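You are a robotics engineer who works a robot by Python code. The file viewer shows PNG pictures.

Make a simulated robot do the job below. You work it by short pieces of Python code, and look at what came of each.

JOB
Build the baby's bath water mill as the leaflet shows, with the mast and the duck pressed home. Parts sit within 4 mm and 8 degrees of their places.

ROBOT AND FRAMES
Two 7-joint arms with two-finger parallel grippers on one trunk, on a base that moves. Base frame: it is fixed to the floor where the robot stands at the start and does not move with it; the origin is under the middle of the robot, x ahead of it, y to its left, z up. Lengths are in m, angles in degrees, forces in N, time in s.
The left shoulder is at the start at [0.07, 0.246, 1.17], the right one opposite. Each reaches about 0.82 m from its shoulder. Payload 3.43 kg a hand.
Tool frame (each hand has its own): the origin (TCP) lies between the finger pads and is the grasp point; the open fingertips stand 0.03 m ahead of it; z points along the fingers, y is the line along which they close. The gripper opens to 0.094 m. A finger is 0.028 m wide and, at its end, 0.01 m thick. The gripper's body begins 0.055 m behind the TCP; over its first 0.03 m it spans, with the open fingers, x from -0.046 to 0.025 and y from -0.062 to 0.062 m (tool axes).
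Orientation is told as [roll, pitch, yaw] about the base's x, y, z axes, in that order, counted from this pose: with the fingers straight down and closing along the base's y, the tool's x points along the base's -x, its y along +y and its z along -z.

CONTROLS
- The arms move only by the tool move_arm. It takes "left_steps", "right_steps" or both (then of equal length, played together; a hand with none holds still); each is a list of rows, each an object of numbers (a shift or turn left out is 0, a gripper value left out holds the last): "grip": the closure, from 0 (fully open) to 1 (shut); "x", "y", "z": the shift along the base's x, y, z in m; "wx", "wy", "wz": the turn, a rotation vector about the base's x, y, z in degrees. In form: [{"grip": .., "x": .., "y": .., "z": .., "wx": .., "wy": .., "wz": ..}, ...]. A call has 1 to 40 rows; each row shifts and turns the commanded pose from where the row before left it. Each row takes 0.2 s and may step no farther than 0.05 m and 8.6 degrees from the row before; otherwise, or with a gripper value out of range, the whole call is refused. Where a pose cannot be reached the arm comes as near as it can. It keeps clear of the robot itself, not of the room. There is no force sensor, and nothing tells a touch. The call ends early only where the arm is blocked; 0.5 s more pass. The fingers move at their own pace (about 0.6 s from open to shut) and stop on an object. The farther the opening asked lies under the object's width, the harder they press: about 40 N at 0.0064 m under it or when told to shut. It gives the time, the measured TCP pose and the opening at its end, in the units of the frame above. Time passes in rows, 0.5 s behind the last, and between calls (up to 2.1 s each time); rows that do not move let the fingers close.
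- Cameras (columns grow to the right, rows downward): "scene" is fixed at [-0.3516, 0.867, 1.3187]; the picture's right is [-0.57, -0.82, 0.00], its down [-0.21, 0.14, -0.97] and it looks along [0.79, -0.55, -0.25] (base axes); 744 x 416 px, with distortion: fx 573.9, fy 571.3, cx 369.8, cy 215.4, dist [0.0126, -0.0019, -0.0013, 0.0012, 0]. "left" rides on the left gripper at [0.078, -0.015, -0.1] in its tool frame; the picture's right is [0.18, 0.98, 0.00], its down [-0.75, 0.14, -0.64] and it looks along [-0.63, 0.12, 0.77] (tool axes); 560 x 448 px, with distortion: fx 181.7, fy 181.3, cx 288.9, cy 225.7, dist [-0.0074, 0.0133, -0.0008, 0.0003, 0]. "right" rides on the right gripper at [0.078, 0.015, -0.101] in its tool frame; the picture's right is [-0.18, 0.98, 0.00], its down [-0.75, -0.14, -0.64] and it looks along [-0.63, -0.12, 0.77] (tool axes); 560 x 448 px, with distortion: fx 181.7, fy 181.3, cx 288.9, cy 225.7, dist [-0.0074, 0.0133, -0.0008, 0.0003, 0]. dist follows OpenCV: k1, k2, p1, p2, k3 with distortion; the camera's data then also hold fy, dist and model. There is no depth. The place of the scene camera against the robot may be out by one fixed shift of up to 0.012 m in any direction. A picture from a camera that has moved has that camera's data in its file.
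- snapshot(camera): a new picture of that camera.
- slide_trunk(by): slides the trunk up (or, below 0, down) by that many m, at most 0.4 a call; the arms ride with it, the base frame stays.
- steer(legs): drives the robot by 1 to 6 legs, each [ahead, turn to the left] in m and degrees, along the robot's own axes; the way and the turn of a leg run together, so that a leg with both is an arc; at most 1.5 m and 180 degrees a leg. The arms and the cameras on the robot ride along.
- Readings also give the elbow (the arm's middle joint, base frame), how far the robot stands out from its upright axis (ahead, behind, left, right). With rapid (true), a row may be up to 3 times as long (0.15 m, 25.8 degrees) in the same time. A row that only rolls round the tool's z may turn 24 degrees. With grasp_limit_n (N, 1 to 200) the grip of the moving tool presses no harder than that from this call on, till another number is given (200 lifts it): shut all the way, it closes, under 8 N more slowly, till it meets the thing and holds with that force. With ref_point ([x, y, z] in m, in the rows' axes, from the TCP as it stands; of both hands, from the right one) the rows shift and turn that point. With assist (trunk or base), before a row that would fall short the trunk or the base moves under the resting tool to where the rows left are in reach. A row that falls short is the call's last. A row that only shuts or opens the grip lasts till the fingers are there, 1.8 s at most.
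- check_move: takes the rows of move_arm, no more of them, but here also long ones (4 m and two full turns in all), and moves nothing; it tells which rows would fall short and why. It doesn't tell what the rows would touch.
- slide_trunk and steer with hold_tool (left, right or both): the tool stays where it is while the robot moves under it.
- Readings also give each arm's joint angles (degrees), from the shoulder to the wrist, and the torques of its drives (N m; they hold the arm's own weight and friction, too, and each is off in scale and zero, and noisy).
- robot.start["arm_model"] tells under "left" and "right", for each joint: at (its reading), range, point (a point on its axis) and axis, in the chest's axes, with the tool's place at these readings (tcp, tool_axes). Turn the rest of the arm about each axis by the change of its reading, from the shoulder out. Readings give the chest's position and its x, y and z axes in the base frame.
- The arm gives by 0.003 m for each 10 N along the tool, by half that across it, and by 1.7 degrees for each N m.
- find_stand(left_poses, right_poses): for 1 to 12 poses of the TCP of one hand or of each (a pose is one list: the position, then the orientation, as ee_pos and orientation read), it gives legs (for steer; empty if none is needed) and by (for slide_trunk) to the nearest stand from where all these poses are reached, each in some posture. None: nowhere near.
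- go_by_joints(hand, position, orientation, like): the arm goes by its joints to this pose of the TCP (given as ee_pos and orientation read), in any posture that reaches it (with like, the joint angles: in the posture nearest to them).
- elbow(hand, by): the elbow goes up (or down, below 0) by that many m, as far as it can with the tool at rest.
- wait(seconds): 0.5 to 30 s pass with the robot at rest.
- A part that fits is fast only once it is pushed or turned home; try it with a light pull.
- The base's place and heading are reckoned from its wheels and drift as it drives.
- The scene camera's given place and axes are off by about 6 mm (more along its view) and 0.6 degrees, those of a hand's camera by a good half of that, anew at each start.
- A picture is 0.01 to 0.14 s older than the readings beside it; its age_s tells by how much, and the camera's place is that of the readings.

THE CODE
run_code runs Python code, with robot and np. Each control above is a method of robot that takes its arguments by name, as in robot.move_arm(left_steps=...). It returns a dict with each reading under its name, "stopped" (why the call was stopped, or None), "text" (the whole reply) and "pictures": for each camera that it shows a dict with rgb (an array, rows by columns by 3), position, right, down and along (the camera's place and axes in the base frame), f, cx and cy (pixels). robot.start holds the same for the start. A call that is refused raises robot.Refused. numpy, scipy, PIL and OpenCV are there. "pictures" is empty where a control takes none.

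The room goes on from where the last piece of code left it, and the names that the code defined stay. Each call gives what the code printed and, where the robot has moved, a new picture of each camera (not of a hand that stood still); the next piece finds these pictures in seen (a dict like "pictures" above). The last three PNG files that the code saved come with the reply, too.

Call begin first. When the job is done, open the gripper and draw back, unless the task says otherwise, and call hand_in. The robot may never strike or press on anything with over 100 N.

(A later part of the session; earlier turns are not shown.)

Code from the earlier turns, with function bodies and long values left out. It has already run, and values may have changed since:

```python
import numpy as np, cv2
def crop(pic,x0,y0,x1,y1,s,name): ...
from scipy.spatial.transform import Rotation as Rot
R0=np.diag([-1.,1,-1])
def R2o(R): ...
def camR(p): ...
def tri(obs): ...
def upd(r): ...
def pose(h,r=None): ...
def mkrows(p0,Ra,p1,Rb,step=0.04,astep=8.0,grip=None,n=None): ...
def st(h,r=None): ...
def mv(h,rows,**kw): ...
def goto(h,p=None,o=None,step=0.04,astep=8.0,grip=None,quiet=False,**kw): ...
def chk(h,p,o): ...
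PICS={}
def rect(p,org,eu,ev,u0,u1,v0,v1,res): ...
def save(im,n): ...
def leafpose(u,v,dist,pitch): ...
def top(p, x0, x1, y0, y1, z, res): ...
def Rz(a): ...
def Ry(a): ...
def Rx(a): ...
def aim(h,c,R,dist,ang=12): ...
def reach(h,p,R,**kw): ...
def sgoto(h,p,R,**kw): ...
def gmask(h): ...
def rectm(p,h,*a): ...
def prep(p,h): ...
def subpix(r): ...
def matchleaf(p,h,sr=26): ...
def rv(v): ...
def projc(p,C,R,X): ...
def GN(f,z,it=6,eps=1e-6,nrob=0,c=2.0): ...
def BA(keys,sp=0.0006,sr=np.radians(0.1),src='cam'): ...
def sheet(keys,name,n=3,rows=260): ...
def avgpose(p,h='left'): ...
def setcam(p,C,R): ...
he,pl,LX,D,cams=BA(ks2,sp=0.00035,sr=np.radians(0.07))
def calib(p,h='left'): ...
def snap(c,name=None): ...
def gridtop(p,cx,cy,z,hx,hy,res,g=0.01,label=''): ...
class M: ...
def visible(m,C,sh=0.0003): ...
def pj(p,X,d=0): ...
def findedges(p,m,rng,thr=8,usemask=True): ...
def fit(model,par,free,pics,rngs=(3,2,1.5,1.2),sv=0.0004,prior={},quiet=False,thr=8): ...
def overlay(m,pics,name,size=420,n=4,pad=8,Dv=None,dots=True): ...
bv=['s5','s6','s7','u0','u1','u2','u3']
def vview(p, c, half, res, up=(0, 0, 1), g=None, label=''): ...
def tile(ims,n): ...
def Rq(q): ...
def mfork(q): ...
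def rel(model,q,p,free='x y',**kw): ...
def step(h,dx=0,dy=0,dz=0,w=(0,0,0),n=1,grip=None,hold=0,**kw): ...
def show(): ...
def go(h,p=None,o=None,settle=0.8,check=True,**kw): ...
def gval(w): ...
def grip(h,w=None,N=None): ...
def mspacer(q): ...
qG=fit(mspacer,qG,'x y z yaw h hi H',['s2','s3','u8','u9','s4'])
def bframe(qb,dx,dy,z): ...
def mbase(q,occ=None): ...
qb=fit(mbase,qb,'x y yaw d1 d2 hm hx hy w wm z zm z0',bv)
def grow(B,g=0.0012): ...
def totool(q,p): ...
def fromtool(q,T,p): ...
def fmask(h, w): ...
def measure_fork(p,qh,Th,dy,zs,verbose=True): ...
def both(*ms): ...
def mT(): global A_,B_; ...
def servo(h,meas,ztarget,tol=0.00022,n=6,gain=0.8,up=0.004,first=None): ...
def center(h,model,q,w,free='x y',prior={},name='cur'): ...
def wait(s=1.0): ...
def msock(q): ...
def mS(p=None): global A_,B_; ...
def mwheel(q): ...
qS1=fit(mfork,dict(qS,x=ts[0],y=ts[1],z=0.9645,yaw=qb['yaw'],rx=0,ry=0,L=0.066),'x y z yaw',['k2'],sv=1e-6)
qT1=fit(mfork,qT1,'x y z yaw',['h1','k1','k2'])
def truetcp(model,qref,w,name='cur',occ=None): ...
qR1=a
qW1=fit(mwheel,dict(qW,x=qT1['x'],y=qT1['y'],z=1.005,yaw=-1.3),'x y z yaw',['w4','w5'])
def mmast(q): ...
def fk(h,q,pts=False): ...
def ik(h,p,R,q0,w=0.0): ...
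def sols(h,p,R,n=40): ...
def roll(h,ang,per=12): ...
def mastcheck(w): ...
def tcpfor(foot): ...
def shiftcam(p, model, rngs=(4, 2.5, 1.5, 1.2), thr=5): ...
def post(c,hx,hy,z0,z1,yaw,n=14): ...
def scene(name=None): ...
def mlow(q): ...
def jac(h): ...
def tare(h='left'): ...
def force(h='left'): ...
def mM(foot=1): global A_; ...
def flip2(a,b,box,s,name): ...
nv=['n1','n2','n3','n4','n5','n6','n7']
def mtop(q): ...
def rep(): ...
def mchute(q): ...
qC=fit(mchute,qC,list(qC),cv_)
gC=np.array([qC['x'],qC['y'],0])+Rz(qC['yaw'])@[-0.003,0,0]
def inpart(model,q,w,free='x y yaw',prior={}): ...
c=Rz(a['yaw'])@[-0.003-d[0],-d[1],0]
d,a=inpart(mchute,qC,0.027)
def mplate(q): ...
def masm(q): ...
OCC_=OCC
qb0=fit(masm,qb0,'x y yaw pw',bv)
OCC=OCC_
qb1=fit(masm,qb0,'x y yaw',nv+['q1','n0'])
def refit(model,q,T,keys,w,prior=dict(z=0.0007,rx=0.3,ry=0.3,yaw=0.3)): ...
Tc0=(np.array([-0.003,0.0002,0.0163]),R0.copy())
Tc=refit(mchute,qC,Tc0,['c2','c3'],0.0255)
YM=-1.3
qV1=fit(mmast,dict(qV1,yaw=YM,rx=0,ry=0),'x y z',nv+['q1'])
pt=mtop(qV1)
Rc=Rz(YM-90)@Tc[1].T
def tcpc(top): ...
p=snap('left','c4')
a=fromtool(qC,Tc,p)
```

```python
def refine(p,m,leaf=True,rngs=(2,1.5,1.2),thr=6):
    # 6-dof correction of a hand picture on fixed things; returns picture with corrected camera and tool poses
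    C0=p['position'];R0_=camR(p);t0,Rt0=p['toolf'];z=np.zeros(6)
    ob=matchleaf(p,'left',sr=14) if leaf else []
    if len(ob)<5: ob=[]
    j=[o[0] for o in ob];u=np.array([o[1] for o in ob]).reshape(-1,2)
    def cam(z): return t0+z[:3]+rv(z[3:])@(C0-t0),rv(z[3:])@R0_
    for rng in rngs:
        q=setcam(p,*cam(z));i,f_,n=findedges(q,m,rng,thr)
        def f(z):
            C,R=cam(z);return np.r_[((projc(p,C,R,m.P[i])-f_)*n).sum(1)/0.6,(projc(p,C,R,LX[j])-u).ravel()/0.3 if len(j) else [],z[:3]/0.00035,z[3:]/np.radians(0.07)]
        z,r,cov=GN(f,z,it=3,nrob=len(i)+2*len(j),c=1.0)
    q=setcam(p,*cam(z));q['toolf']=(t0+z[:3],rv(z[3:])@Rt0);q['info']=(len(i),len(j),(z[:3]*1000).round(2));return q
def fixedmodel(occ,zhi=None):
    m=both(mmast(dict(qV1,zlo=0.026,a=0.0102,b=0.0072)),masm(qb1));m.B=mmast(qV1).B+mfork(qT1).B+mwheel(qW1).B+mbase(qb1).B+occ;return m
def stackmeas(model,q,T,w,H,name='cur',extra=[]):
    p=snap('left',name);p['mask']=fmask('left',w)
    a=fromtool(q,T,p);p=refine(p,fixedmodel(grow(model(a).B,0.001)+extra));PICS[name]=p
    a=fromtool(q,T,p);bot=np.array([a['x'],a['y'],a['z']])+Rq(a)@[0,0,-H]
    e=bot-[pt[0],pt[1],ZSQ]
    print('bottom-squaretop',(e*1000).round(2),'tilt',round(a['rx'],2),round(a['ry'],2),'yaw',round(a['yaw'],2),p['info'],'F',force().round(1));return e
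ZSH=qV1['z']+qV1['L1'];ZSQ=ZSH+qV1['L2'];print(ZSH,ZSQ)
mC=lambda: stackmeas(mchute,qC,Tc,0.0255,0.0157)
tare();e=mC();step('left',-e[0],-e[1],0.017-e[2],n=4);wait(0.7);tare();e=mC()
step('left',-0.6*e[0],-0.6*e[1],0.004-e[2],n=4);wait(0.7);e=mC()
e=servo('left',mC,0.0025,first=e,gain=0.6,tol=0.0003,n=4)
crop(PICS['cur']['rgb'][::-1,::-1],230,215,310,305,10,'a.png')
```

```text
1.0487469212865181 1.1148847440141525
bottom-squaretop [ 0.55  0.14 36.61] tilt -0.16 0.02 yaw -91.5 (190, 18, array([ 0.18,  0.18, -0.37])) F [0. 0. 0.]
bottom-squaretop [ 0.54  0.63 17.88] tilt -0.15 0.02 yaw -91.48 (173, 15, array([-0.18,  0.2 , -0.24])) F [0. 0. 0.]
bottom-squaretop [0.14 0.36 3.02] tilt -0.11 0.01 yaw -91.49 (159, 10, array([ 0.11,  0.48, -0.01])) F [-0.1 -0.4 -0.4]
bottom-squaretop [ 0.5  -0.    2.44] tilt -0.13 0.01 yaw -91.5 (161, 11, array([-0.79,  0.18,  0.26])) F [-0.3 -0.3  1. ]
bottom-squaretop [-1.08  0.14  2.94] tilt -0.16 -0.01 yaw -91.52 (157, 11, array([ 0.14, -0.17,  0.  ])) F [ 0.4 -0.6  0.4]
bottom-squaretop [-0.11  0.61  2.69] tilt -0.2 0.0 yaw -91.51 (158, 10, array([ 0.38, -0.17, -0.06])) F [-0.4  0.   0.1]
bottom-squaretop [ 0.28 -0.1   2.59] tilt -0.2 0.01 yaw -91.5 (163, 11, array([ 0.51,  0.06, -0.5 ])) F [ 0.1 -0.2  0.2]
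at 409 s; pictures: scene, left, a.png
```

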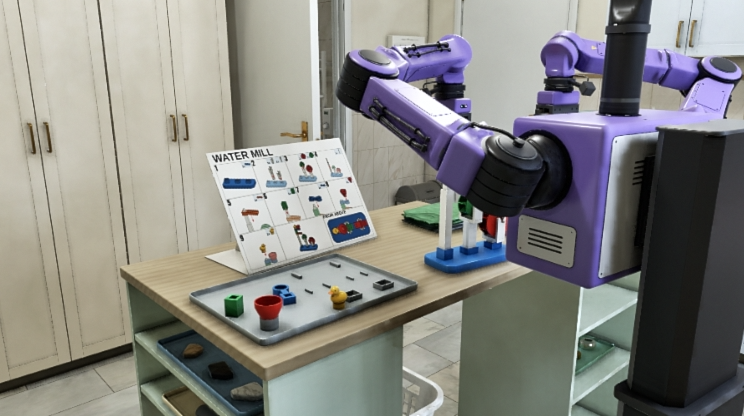

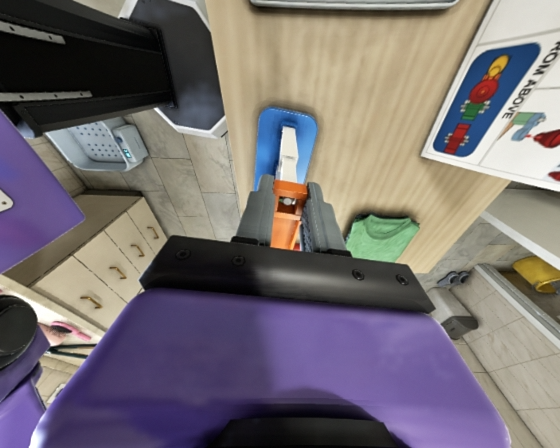

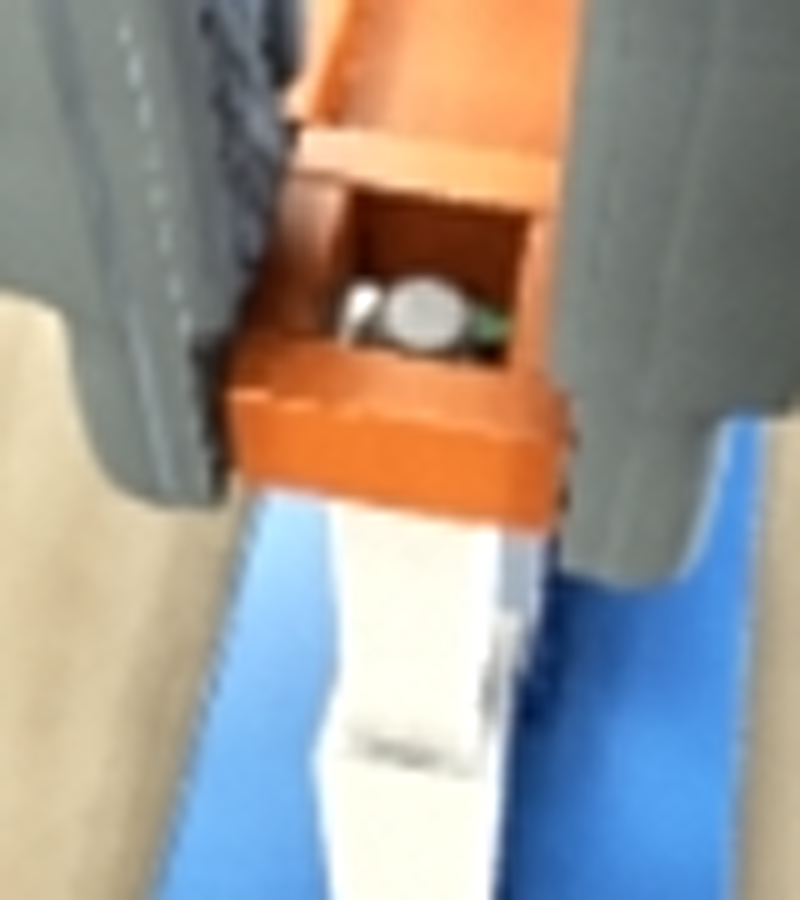

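```python
step('left',-0.0001,0,-0.0055,n=5);wait(0.7);e=mC()
if force()[2]>-3.5:
    step('left',0,0,-0.005,n=4);wait(0.7);e=mC()
crop(PICS['cur']['rgb'][::-1,::-1],230,215,310,305,10,'a.png')
```

```text
bottom-squaretop [-0.01 -0.46 -4.26] tilt -0.1 -0.03 yaw -91.52 (167, 9, array([0.48, 0.08, 0.47])) F [-0.5 -0.8  0.5]
bottom-squaretop [ 0.36 -0.86 -8.53] tilt -0.15 -0.02 yaw -91.49 (156, 9, array([ 0.12, -0.16,  0.01])) F [-0.7  0.1  0.9]
at 412 s; pictures: scene, left, a.png
```

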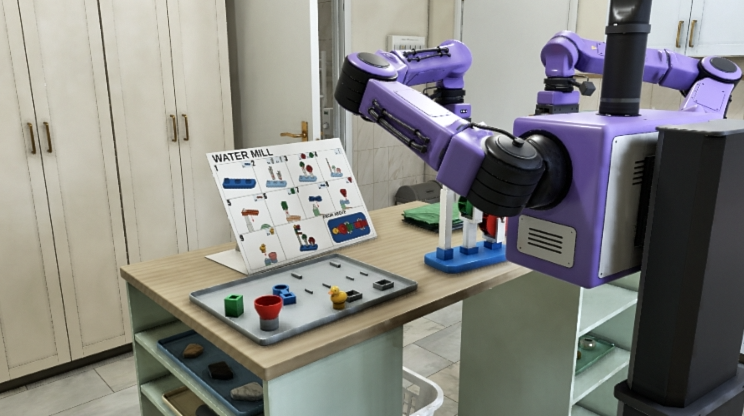

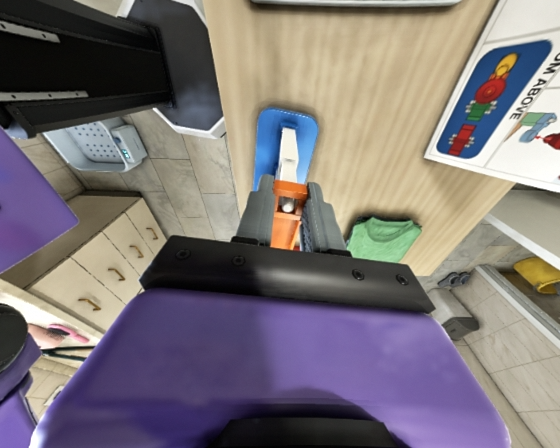

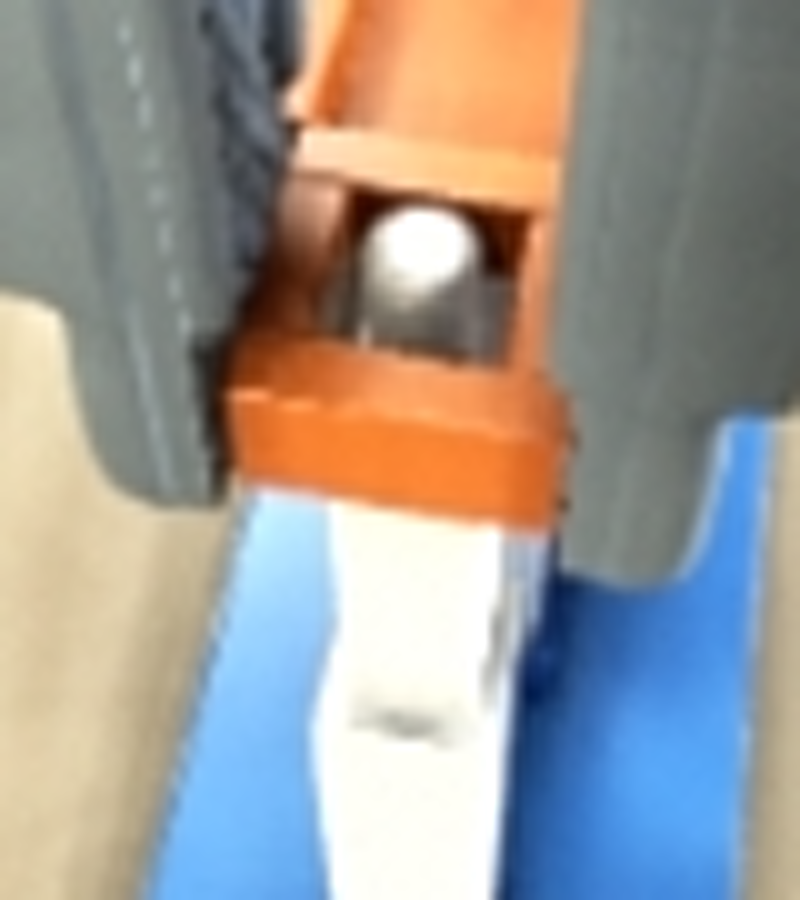

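```python
def slide(meas,e,zend,stepz=0.009,fmax=5):
    for i in range(14):
        rem=e[2]-zend
        dz=min(stepz,rem-0.003) if rem>0.0045 else 0.002
        step('left',-0.4*e[0],-0.4*e[1],-dz,n=3);wait(0.6);e=meas();F=force()
        if F[2]<-fmax or np.hypot(F[0],F[1])>6: break
    return e
e=slide(mC,e,ZSH-ZSQ);print((ZSH-ZSQ)*1000)
crop(PICS['cur']['rgb'][::-1,::-1],210,190,340,330,7,'a.png')
crop(scene(),400,130,520,290,6,'b.png')
```

```text
bottom-squaretop [  0.23  -0.41 -17.66] tilt -0.13 0.01 yaw -91.45 (164, 9, array([ 0.04, -0.02,  0.48])) F [-1.1 -0.6  0.2]
bottom-squaretop [  0.23  -0.46 -26.06] tilt -0.12 0.05 yaw -91.51 (157, 8, array([-0.28,  0.22, -0.37])) F [-0.2 -0.8  0.7]
bottom-squaretop [ -0.1   -0.2  -34.95] tilt -0.17 -0.01 yaw -91.46 (155, 7, array([-0.06,  0.03, -0.1 ])) F [-2.1  0.3  0.2]
bottom-squaretop [ -0.12   0.04 -44.78] tilt -0.21 -0.1 yaw -91.47 (142, 6, array([ 0.01,  0.11, -0.28])) F [-1.8  1.1  0.6]
bottom-squaretop [ -0.03  -0.31 -53.45] tilt -0.13 -0.06 yaw -91.47 (131, 7, array([-0.44,  0.2 ,  0.12])) F [-1.5  0.3  0.3]
bottom-squaretop [  0.17  -0.7  -62.7 ] tilt -0.06 -0.06 yaw -91.44 (123, 5, array([0.28, 0.54, 0.19])) F [-0.8 -0.3  0.9]
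bottom-squaretop [ -0.13   0.33 -64.01] tilt -0.3 -0.07 yaw -91.5 (118, 6, array([-0.34, -0.44, -0.23])) F [-1.6  1.5 -0.4]
bottom-squaretop [ -0.14  -0.29 -66.25] tilt -0.27 -0.09 yaw -91.62 (121, 0, array([ 0.05, -0.02,  0.05])) F [-2.5  2.4 -0.2]
bottom-squaretop [ -0.1   -0.77 -66.49] tilt -0.2 -0.18 yaw -91.57 (118, 0, array([0.25, 0.2 , 0.12])) F [-3.5  1.  -2.4]
bottom-squaretop [ -0.11  -0.66 -66.61] tilt -0.22 -0.21 yaw -91.58 (118, 0, array([0.11, 0.21, 0.  ])) F [-3.3  2.  -5.6]
-66.13782272763436
at 427 s; pictures: scene, left, a.png, b.png
```

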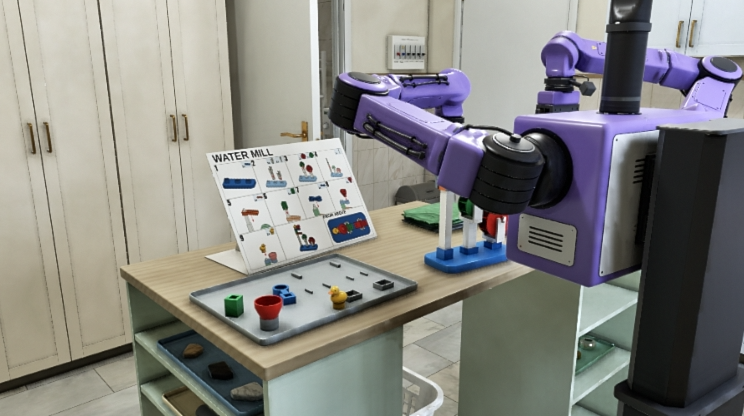

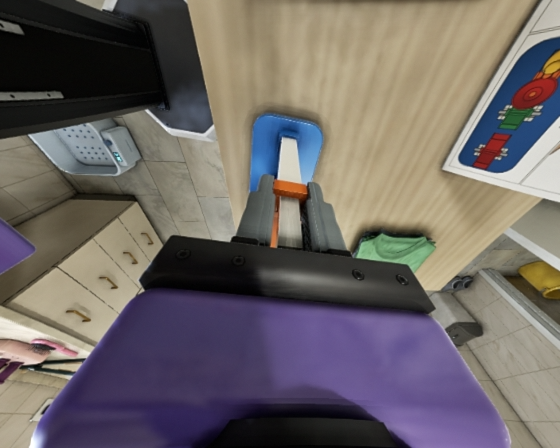

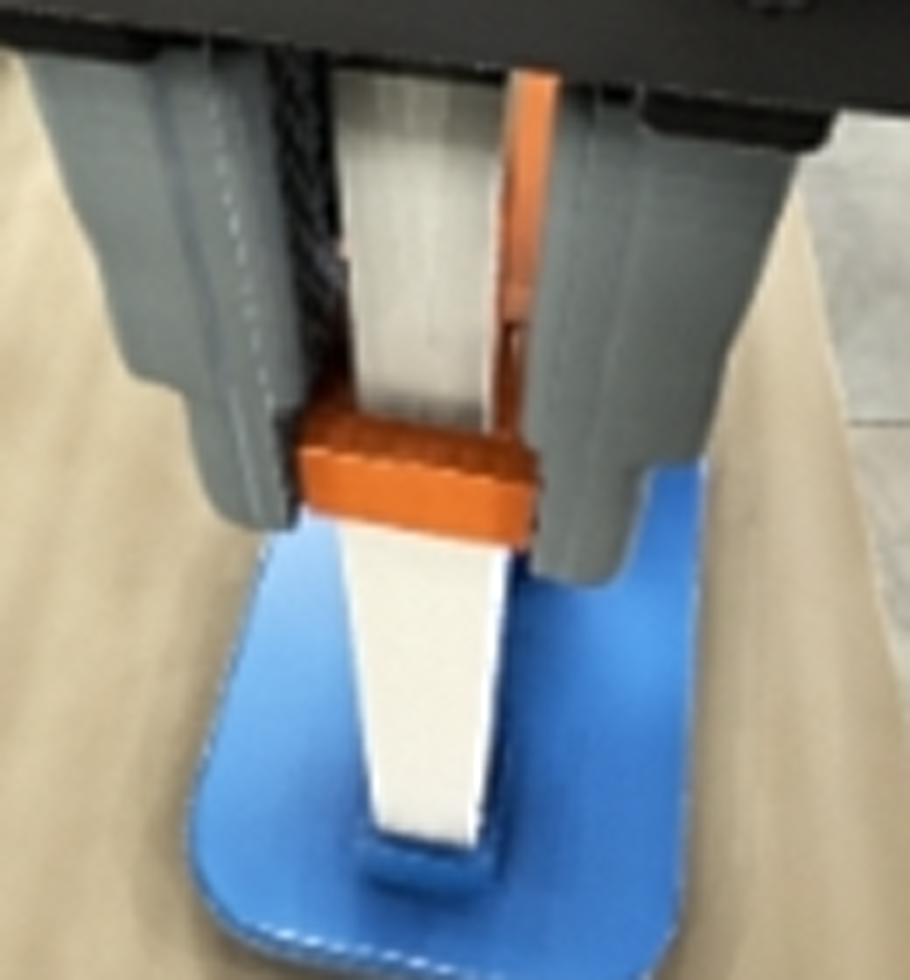

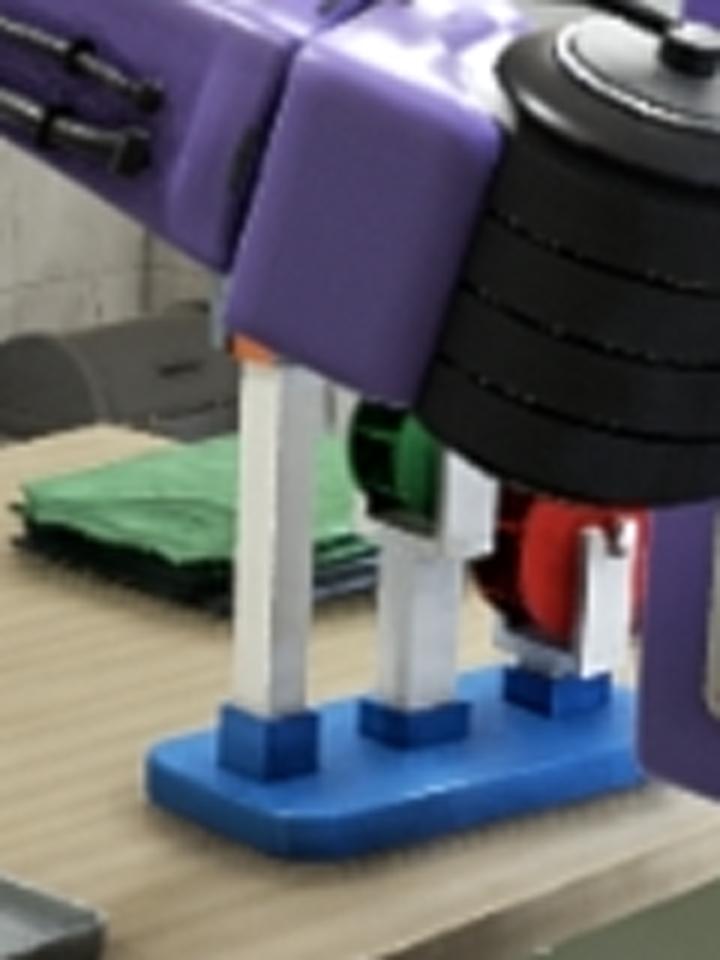

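```python
step('left',0.0005,0,0.003,n=2);wait(0.5)
grip('left',0.044)
step('left',dz=0.10,n=8);wait(0.6)
p=snap('left','c5');p['mask']=fmask('left',0.044)
qC1=fit(mchute,dict(qC,x=pt[0],y=pt[1],z=ZSH+0.0157,yaw=YM-90,occ=mmast(qV1).B),'x y z yaw',['c5'],sv=1e-6)
overlay(mchute(qC1),['c5'],'a.png',size=700,pad=25)
go('left',[0.60,0.2,1.18],None,settle=0.5)
go('left',[qG['x'],qG['y'],1.02],[0,0,qG['yaw']-90],settle=0.5)
go('left',[qG['x'],qG['y'],0.95],[0,0,qG['yaw']-90],step=0.02)
tare();d,a=inpart(mspacer,qG,0.044)
c=Rz(a['yaw'])@[-d[0],-d[1],0];step('left',c[0],c[1],0.011-d[2],n=6);wait(0.8)
d,a=inpart(mspacer,qG,0.044)
overlay(mspacer(a),['cur'],'b.png',size=700,pad=35)
```

```text
left width 0.0435
n [115] med px 0.21 view shift max 0.00
  x 590.06±0.08, y 1.45±0.29, z 1059.11±0.70, yaw -91.29±0.13
left t 434.5 pos [0.6008, 0.1991, 1.1805] ori [0.0, -0.3, -91.4] w 0.0435 q [121.6, 49.1, 85.1, 101.4, -17.7, -131.1, 10.8] chest [0.1409, 0.0006, 1.1681]
left t 437.3 pos [0.6103, 0.515, 1.0211] ori [0.1, 0.0, -49.9] w 0.0435 q [111.2, 82.0, 73.6, 89.9, -48.5, -115.9, -3.7] chest [0.141, 0.0016, 1.1659]
left t 439.4 pos [0.6124, 0.5161, 0.9491] ori [0.1, 0.0, -49.9] w 0.0435 q [105.3, 82.0, 68.7, 89.9, -56.7, -101.0, -11.3] chest [0.141, 0.0016, 1.1659]
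tcp in part frame [ 0.91 -0.27 48.51] yaw 40.0 [  0.06   0.01 -49.85] part [611.3, 515.8, 900.2] F [0. 0. 0.]
tcp in part frame [-1.44  0.46 11.18] yaw 39.9 [  0.05  -0.01 -49.89] part [611.6, 515.7, 900.2] F [-0.3  0.4  0.4]
at 442 s; pictures: scene, left, a.png, b.png
```

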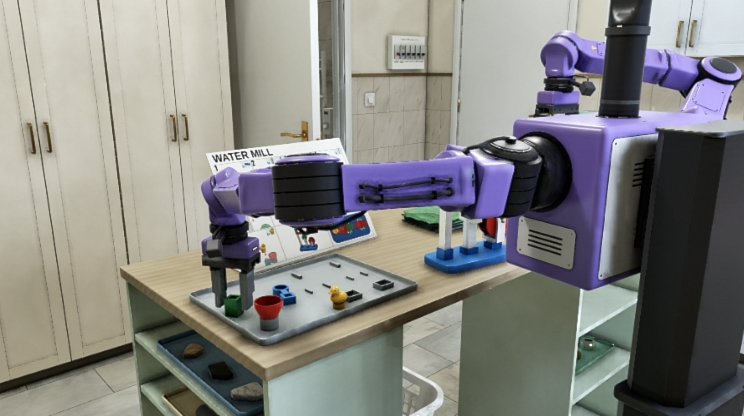

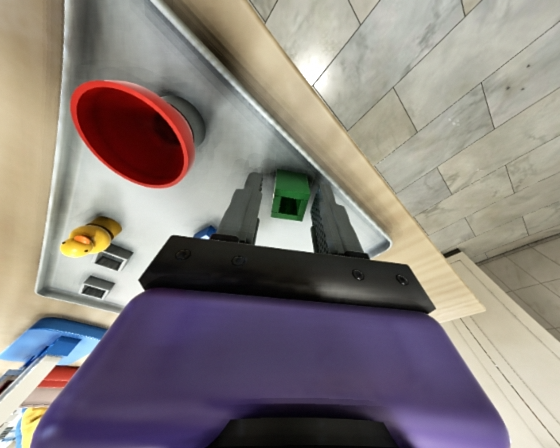

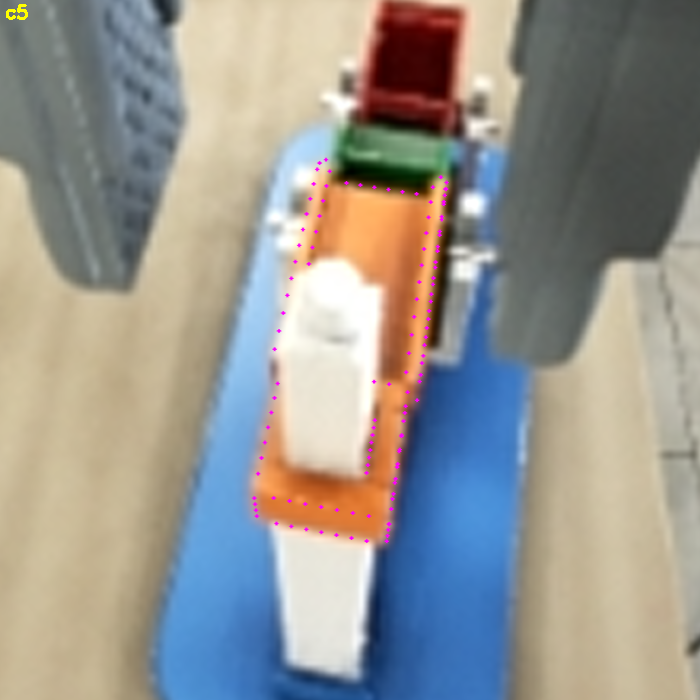

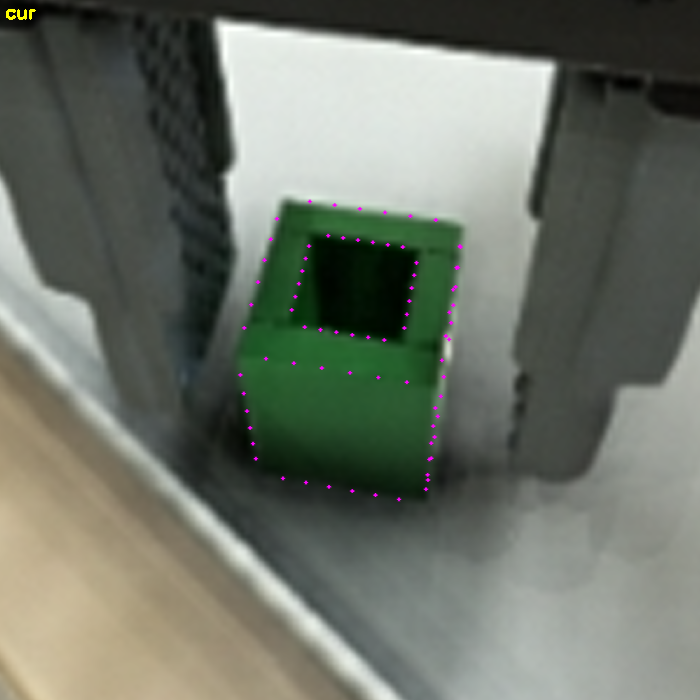

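```python
c=Rz(a['yaw'])@[-d[0]*0.9,-d[1]*0.9,0];step('left',c[0],c[1],0);wait(0.7)
d,a=inpart(mspacer,qG,0.044);T0=totool(a,PICS['cur']);T0[0][1]=0.0003
grip('left',None,20)
p=snap('left','e0')
step('left',dz=0.012,n=3);step('left',dz=0.12,n=4);wait(0.6)
p=snap('left','e1')
T0=(T0[0],R0@Rz(90))
print(T0, totool(a,PICS['cur'])[1])
```

```text
tcp in part frame [ 0.35 -0.29 11.21] yaw 39.8 [  0.07   0.01 -49.85] part [610.8, 515.7, 900.2] F [-0.4  0.7  0.2]
left width 0.0254
(array([0.0003, 0.0003, 0.0112]), array([[-0.,  1.,  0.],
       [ 1.,  0.,  0.],
       [ 0.,  0., -1.]])) [[-0.0061  1.      0.0001]
 [ 1.      0.0061  0.0012]
 [ 0.0012  0.0001 -1.    ]]
at 448 s; pictures: scene, left
```

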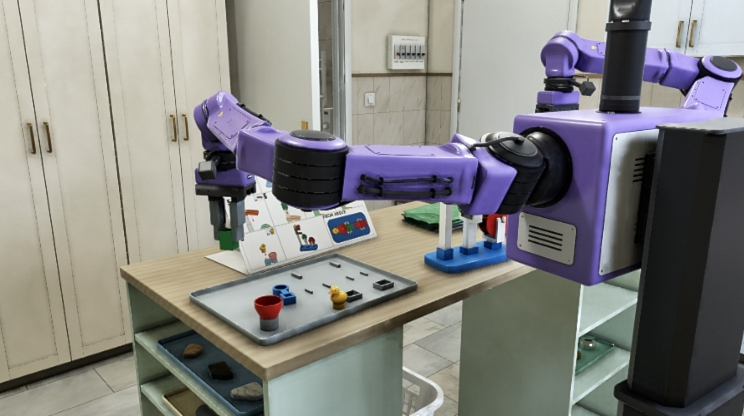

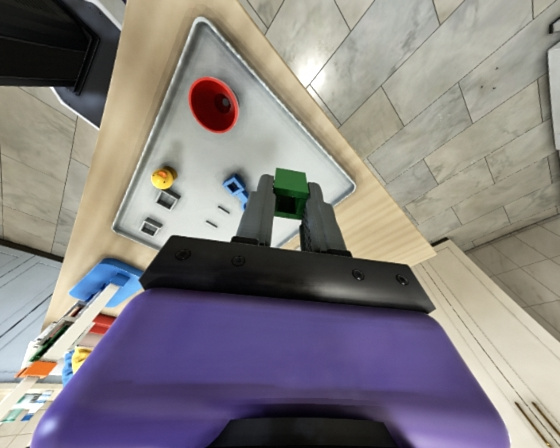

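```python
Tg=refit(mspacer,qG,T0,['e0','e1'],0.0255)
overlay(mspacer(fromtool(qG,Tg,PICS['e1'])),['e1'],'a.png',size=600,pad=25)
s=scene('sc_c');overlay(both(mchute(dict(qC1,x=pt[0],y=pt[1],z=ZSH+0.0157)),mmast(dict(qV1,zlo=0.1))),[s],'c.png',size=800,pad=8)
Rg=Rz(YM)@Tg[1].T;print(R2o(Rg))
go('left',[0.60,0.3,1.14],Rg,settle=0.5)
go('left',[0.595,0.1,1.20],Rg,settle=0.5)
go('left',pt+[0,0,0.0363+0.015]-Rg@Tg[0],Rg,step=0.025)
def fixedmodel(occ):
    mc=mchute(dict(qC1,x=pt[0],y=pt[1],z=ZSH+0.0157,yaw=YM-90))
    m=both(mmast(dict(qV1,zlo=0.026,a=0.0102,b=0.0072)),masm(qb1),mc);m.B=mmast(qV1).B+mfork(qT1).B+mwheel(qW1).B+mbase(qb1).B+mc.B+occ;return m
mG=lambda: stackmeas(mspacer,qG,Tg,0.0255,0.0363)
tare();e=mG()
overlay(fixedmodel(mspacer(fromtool(qG,Tg,PICS['cur'])).B),['cur'],'b.png',size=900,pad=10)
```

```text
n [36] med px 0.16 view shift max 0.00
  x 611.51±0.22, y 516.26±0.20, z 900.26±0.42, yaw 40.00±0.27, rx 0.17±0.22, ry -0.18±0.24
e0 [ 0.2813 -0.0106 11.7307] [-0.2344  0.0216  0.1487]
n [38] med px 0.14 view shift max 0.00
  x 611.55±0.22, y 516.82±0.18, z 1032.22±0.41, yaw 40.06±0.27, rx -0.02±0.21, ry -0.28±0.23
e1 [ 0.0976  0.1637 11.9699] [-0.1197 -0.1649  0.0891]
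[ -0.177    0.0718 -91.1812]
left t 450.0 pos [0.6, 0.2994, 1.1402] ori [-0.4, 0.3, -91.0] w 0.0254 q [123.1, 63.9, 77.2, 105.5, -24.6, -129.7, -2.3] chest [0.1415, 0.0013, 1.1692]
left t 452.2 pos [0.5958, 0.0998, 1.201] ori [-0.3, 0.0, -91.0] w 0.0254 q [127.4, 32.5, 80.5, 94.7, -15.5, -122.2, 13.2] chest [0.1403, -0.0004, 1.1707]
left t 454.3 pos [0.5919, 0.002, 1.1884] ori [0.1, 0.0, -91.4] w 0.0254 q [125.9, 16.5, 81.3, 85.9, -17.2, -116.3, 15.4] chest [0.141, -0.0005, 1.1705]
bottom-squaretop [ 1.64 -0.08 24.72] tilt -0.04 -0.24 yaw -1.39 (205, 18, array([ 0.26,  0.64, -0.58])) F [0. 0. 0.]
at 454 s; pictures: scene, left, a.png, c.png, b.png
```

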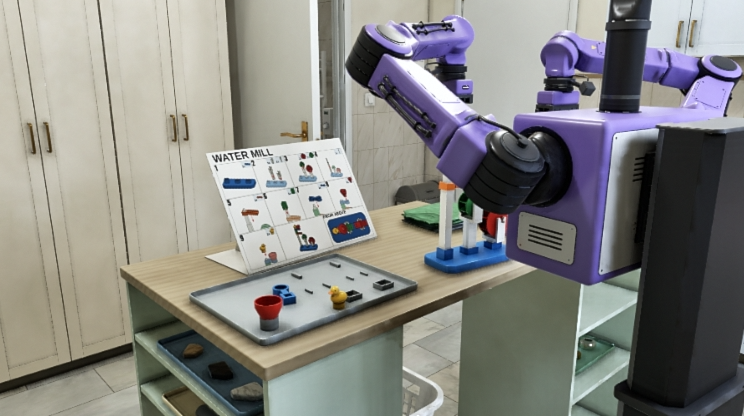

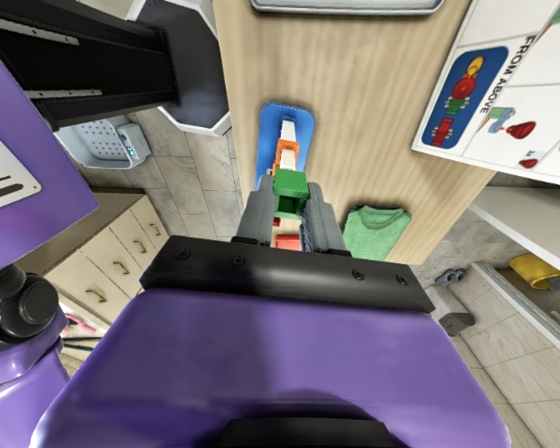

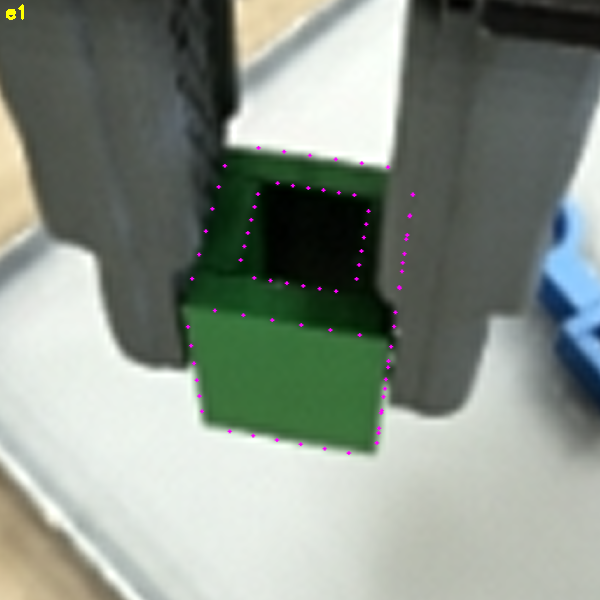

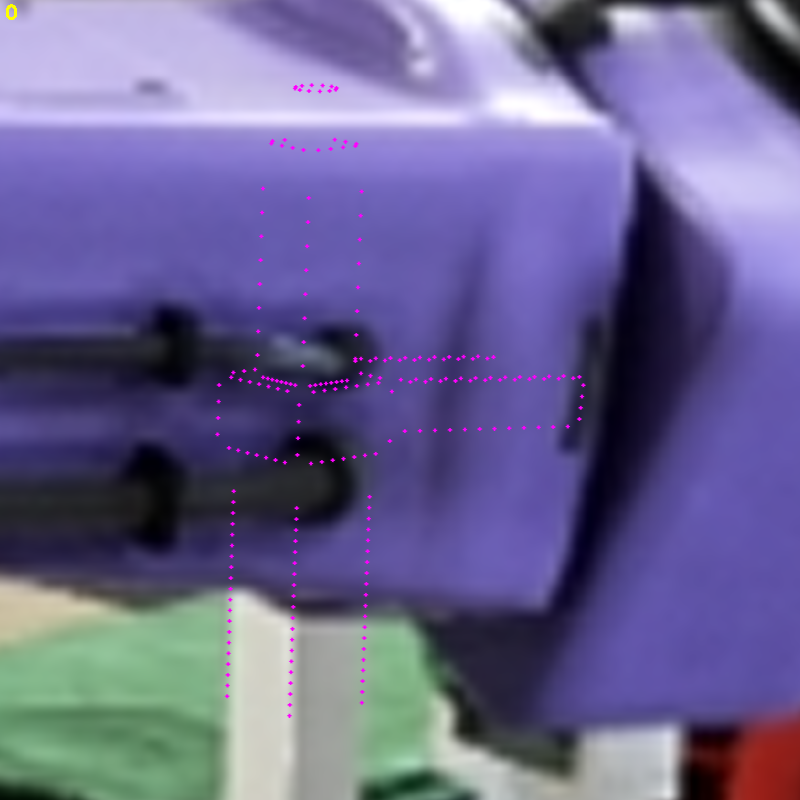

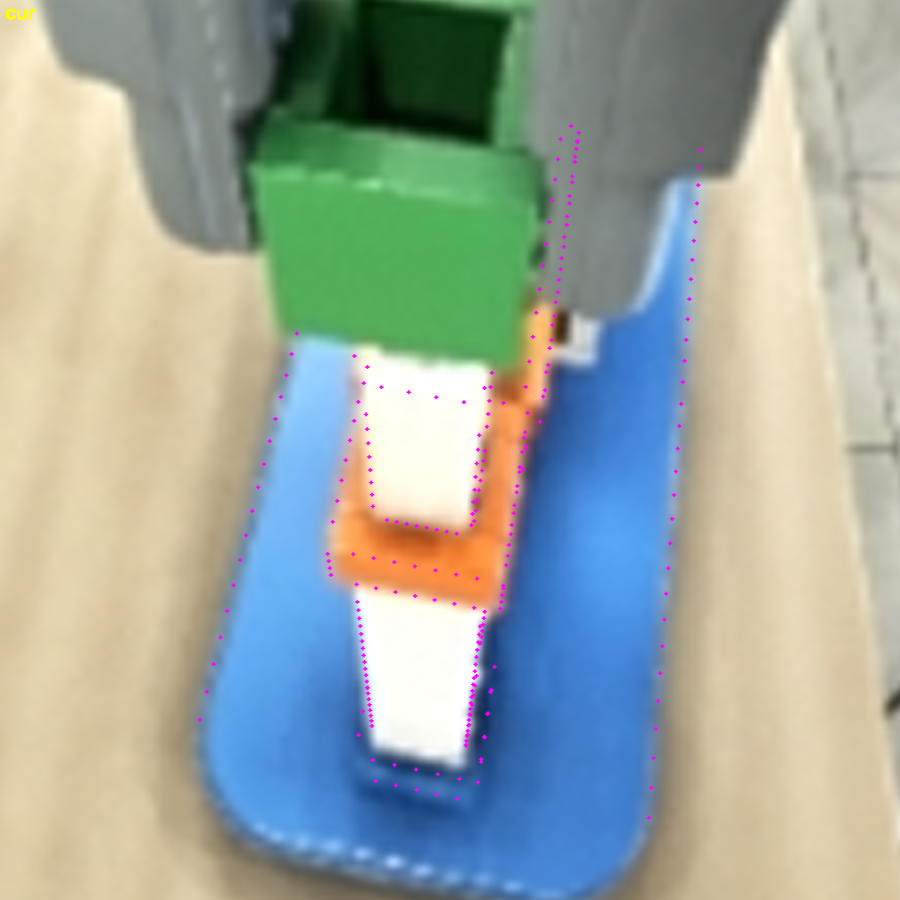

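```python
s=scene('sc_c');overlay(both(mchute(dict(qC1,x=pt[0],y=pt[1],z=ZSH+0.0157)),mmast(dict(qV1,zlo=0.1))),[s],'c.png',size=800,pad=8)
step('left',-e[0],-e[1],0.016-e[2],n=4);wait(0.7);tare();e=mG()
step('left',-0.6*e[0],-0.6*e[1],0.004-e[2],n=4);wait(0.7);e=mG()
e=servo('left',mG,0.0025,first=e,gain=0.5,tol=0.00035,n=5)
step('left',-0.3*e[0],-0.3*e[1],-0.0055,n=5);wait(0.7);e=mG()
if force()[2]>-3.5:
    step('left',0,0,-0.004,n=4);wait(0.7);e=mG()
crop(PICS['cur']['rgb'][::-1,::-1],230,215,310,315,9,'a.png')
```

```text
bottom-squaretop [-0.43  0.92 16.39] tilt -0.07 -0.21 yaw -1.45 (195, 16, array([ 0.31,  0.14, -0.43])) F [0. 0. 0.]
bottom-squaretop [0.26 0.4  4.16] tilt -0.09 -0.21 yaw -1.41 (186, 15, array([ 0.12,  0.26, -0.26])) F [ 0.2 -0.3  0.8]
bottom-squaretop [-0.06  0.32  2.51] tilt -0.09 -0.22 yaw -1.41 (183, 15, array([ 0.26,  0.46, -0.34])) F [-0.4  0.  -0.2]
bottom-squaretop [-0.04  0.21 -3.55] tilt -0.07 -0.24 yaw -1.42 (180, 12, array([ 0.54,  0.21, -0.14])) F [-0.7  0.3 -0.1]
bottom-squaretop [ 0.13  0.27 -7.38] tilt -0.06 -0.21 yaw -1.44 (176, 11, array([-0.01,  0.12, -0.36])) F [-0.2 -0.2 -1.4]
at 464 s; pictures: scene, left, c.png, a.png
```

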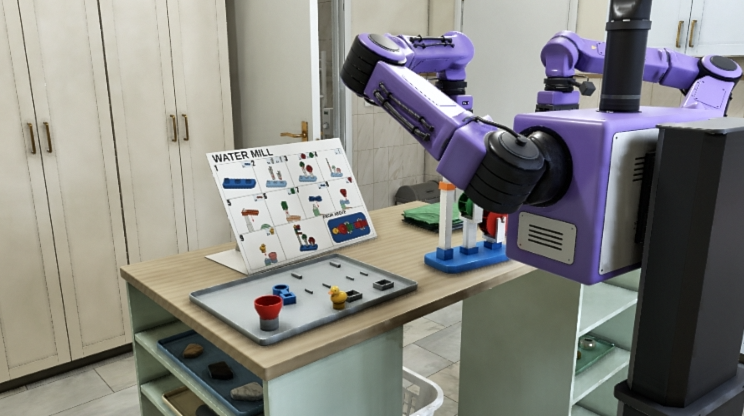

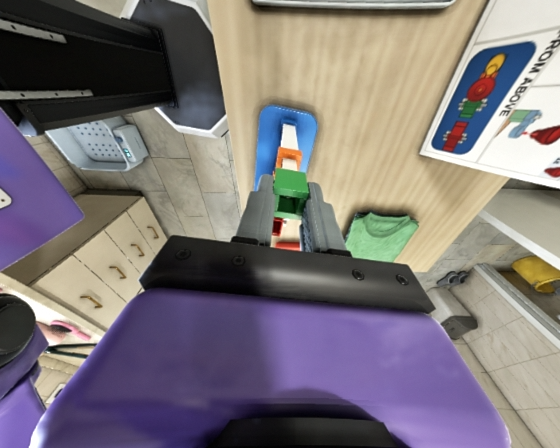

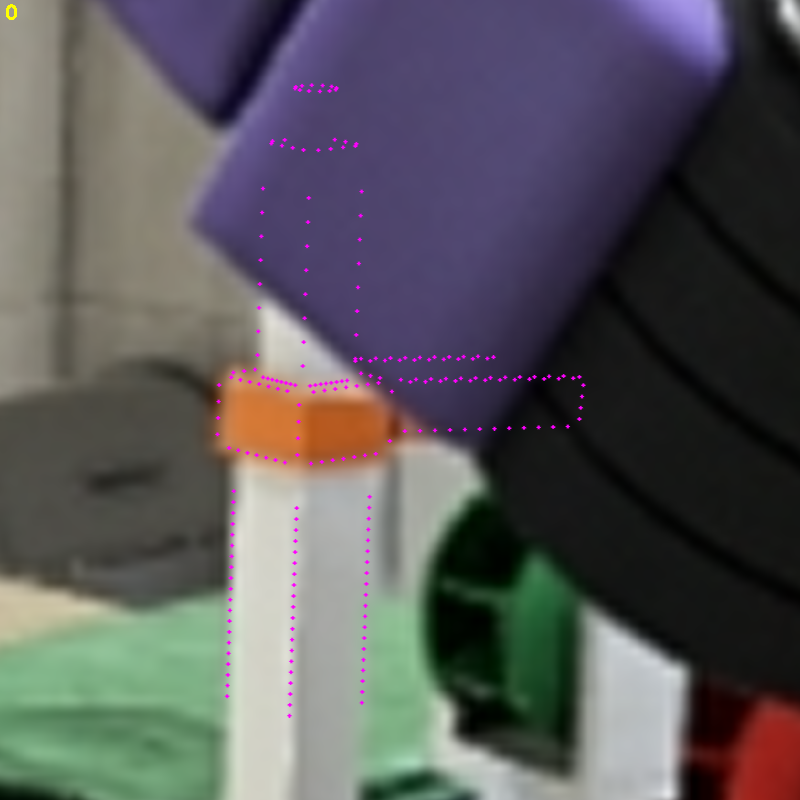

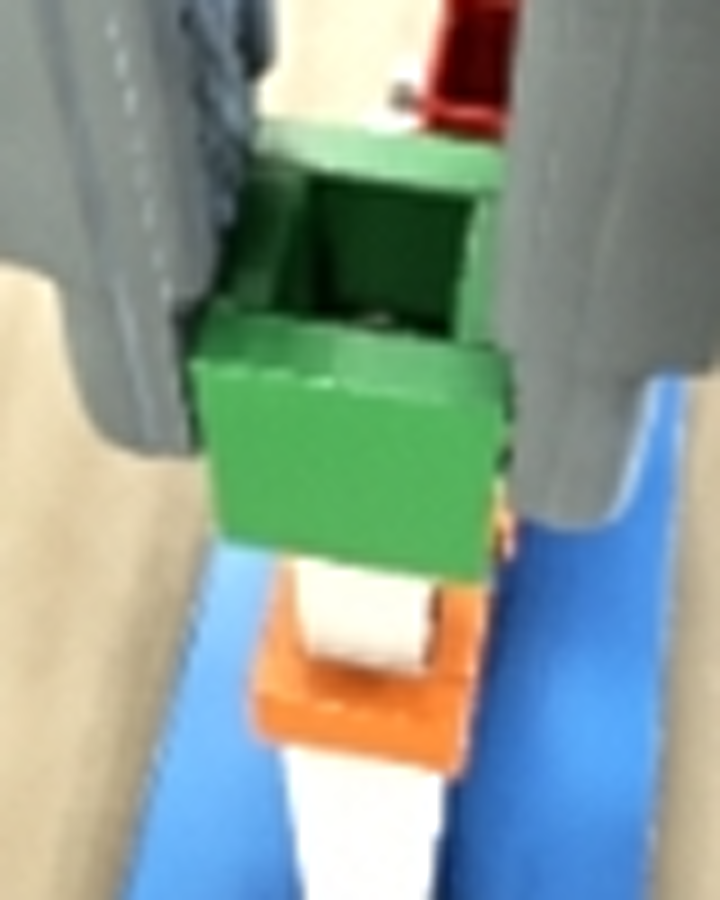

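```python
e=slide(mG,e,-0.0505)
crop(PICS['cur']['rgb'][::-1,::-1],210,190,340,330,6,'a.png')
save(tile([gridtop(PICS[k],0.625,0.402,0.88,0.05,0.05,0.00022,label=k) for k in['s2','s3','u7','c3']]+[vview(PICS[k],[0.625,0.402,0.872],0.05,0.00022,label=k) for k in['c0','c1','u9','k0']],4),'b.png')
```

```text
bottom-squaretop [ -0.01   0.14 -16.47] tilt -0.04 -0.23 yaw -1.42 (167, 11, array([ 0.2 ,  0.18, -0.2 ])) F [ 0.1 -0.1  0.4]
bottom-squaretop [ -0.05  -0.03 -25.41] tilt -0.04 -0.25 yaw -1.39 (159, 9, array([-0.36,  1.06, -0.68])) F [-0.2 -0.1  0.9]
bottom-squaretop [ -0.1   -0.05 -34.36] tilt -0.04 -0.26 yaw -1.39 (156, 9, array([-0.17,  0.5 , -0.25])) F [-0.7  0.5  0.6]
bottom-squaretop [  0.24  -0.44 -43.31] tilt -0.04 -0.25 yaw -1.38 (166, 7, array([-0.37,  0.38, -0.02])) F [-0.8  0.2  0.8]
code5:8: RuntimeWarning: overflow encountered in cast
  uv=proj(p,X.reshape(-1,3)).reshape(U.shape+(2,)).astype(np.float32)
bottom-squaretop [ -0.28   0.27 -47.44] tilt -0.08 -0.24 yaw -1.41 (157, 7, array([ 0.37, -0.03, -0.5 ])) F [-1.5  0.3  1.5]
bottom-squaretop [ -0.17   0.15 -49.22] tilt -0.09 -0.27 yaw -1.4 (158, 7, array([ 0.1 , -0.26, -0.2 ])) F [-1.  -0.2  0.9]
bottom-squaretop [ -0.25   0.03 -51.01] tilt -0.08 -0.26 yaw -1.37 (154, 7, array([-0.18, -0.1 , -0.28])) F [-2.5  1.6  1.4]
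bottom-squaretop [ -0.21  -0.08 -51.17] tilt -0.09 -0.3 yaw -1.37 (154, 7, array([-0.2 , -0.1 , -0.26])) F [-1.7  0.3 -4. ]
bottom-squaretop [ -0.2   -0.14 -51.28] tilt -0.1 -0.38 yaw -1.36 (154, 7, array([ 0.12, -0.51,  0.14])) F [-1.6 -0.3 -7.9]
at 477 s; pictures: scene, left, a.png, b.png
```

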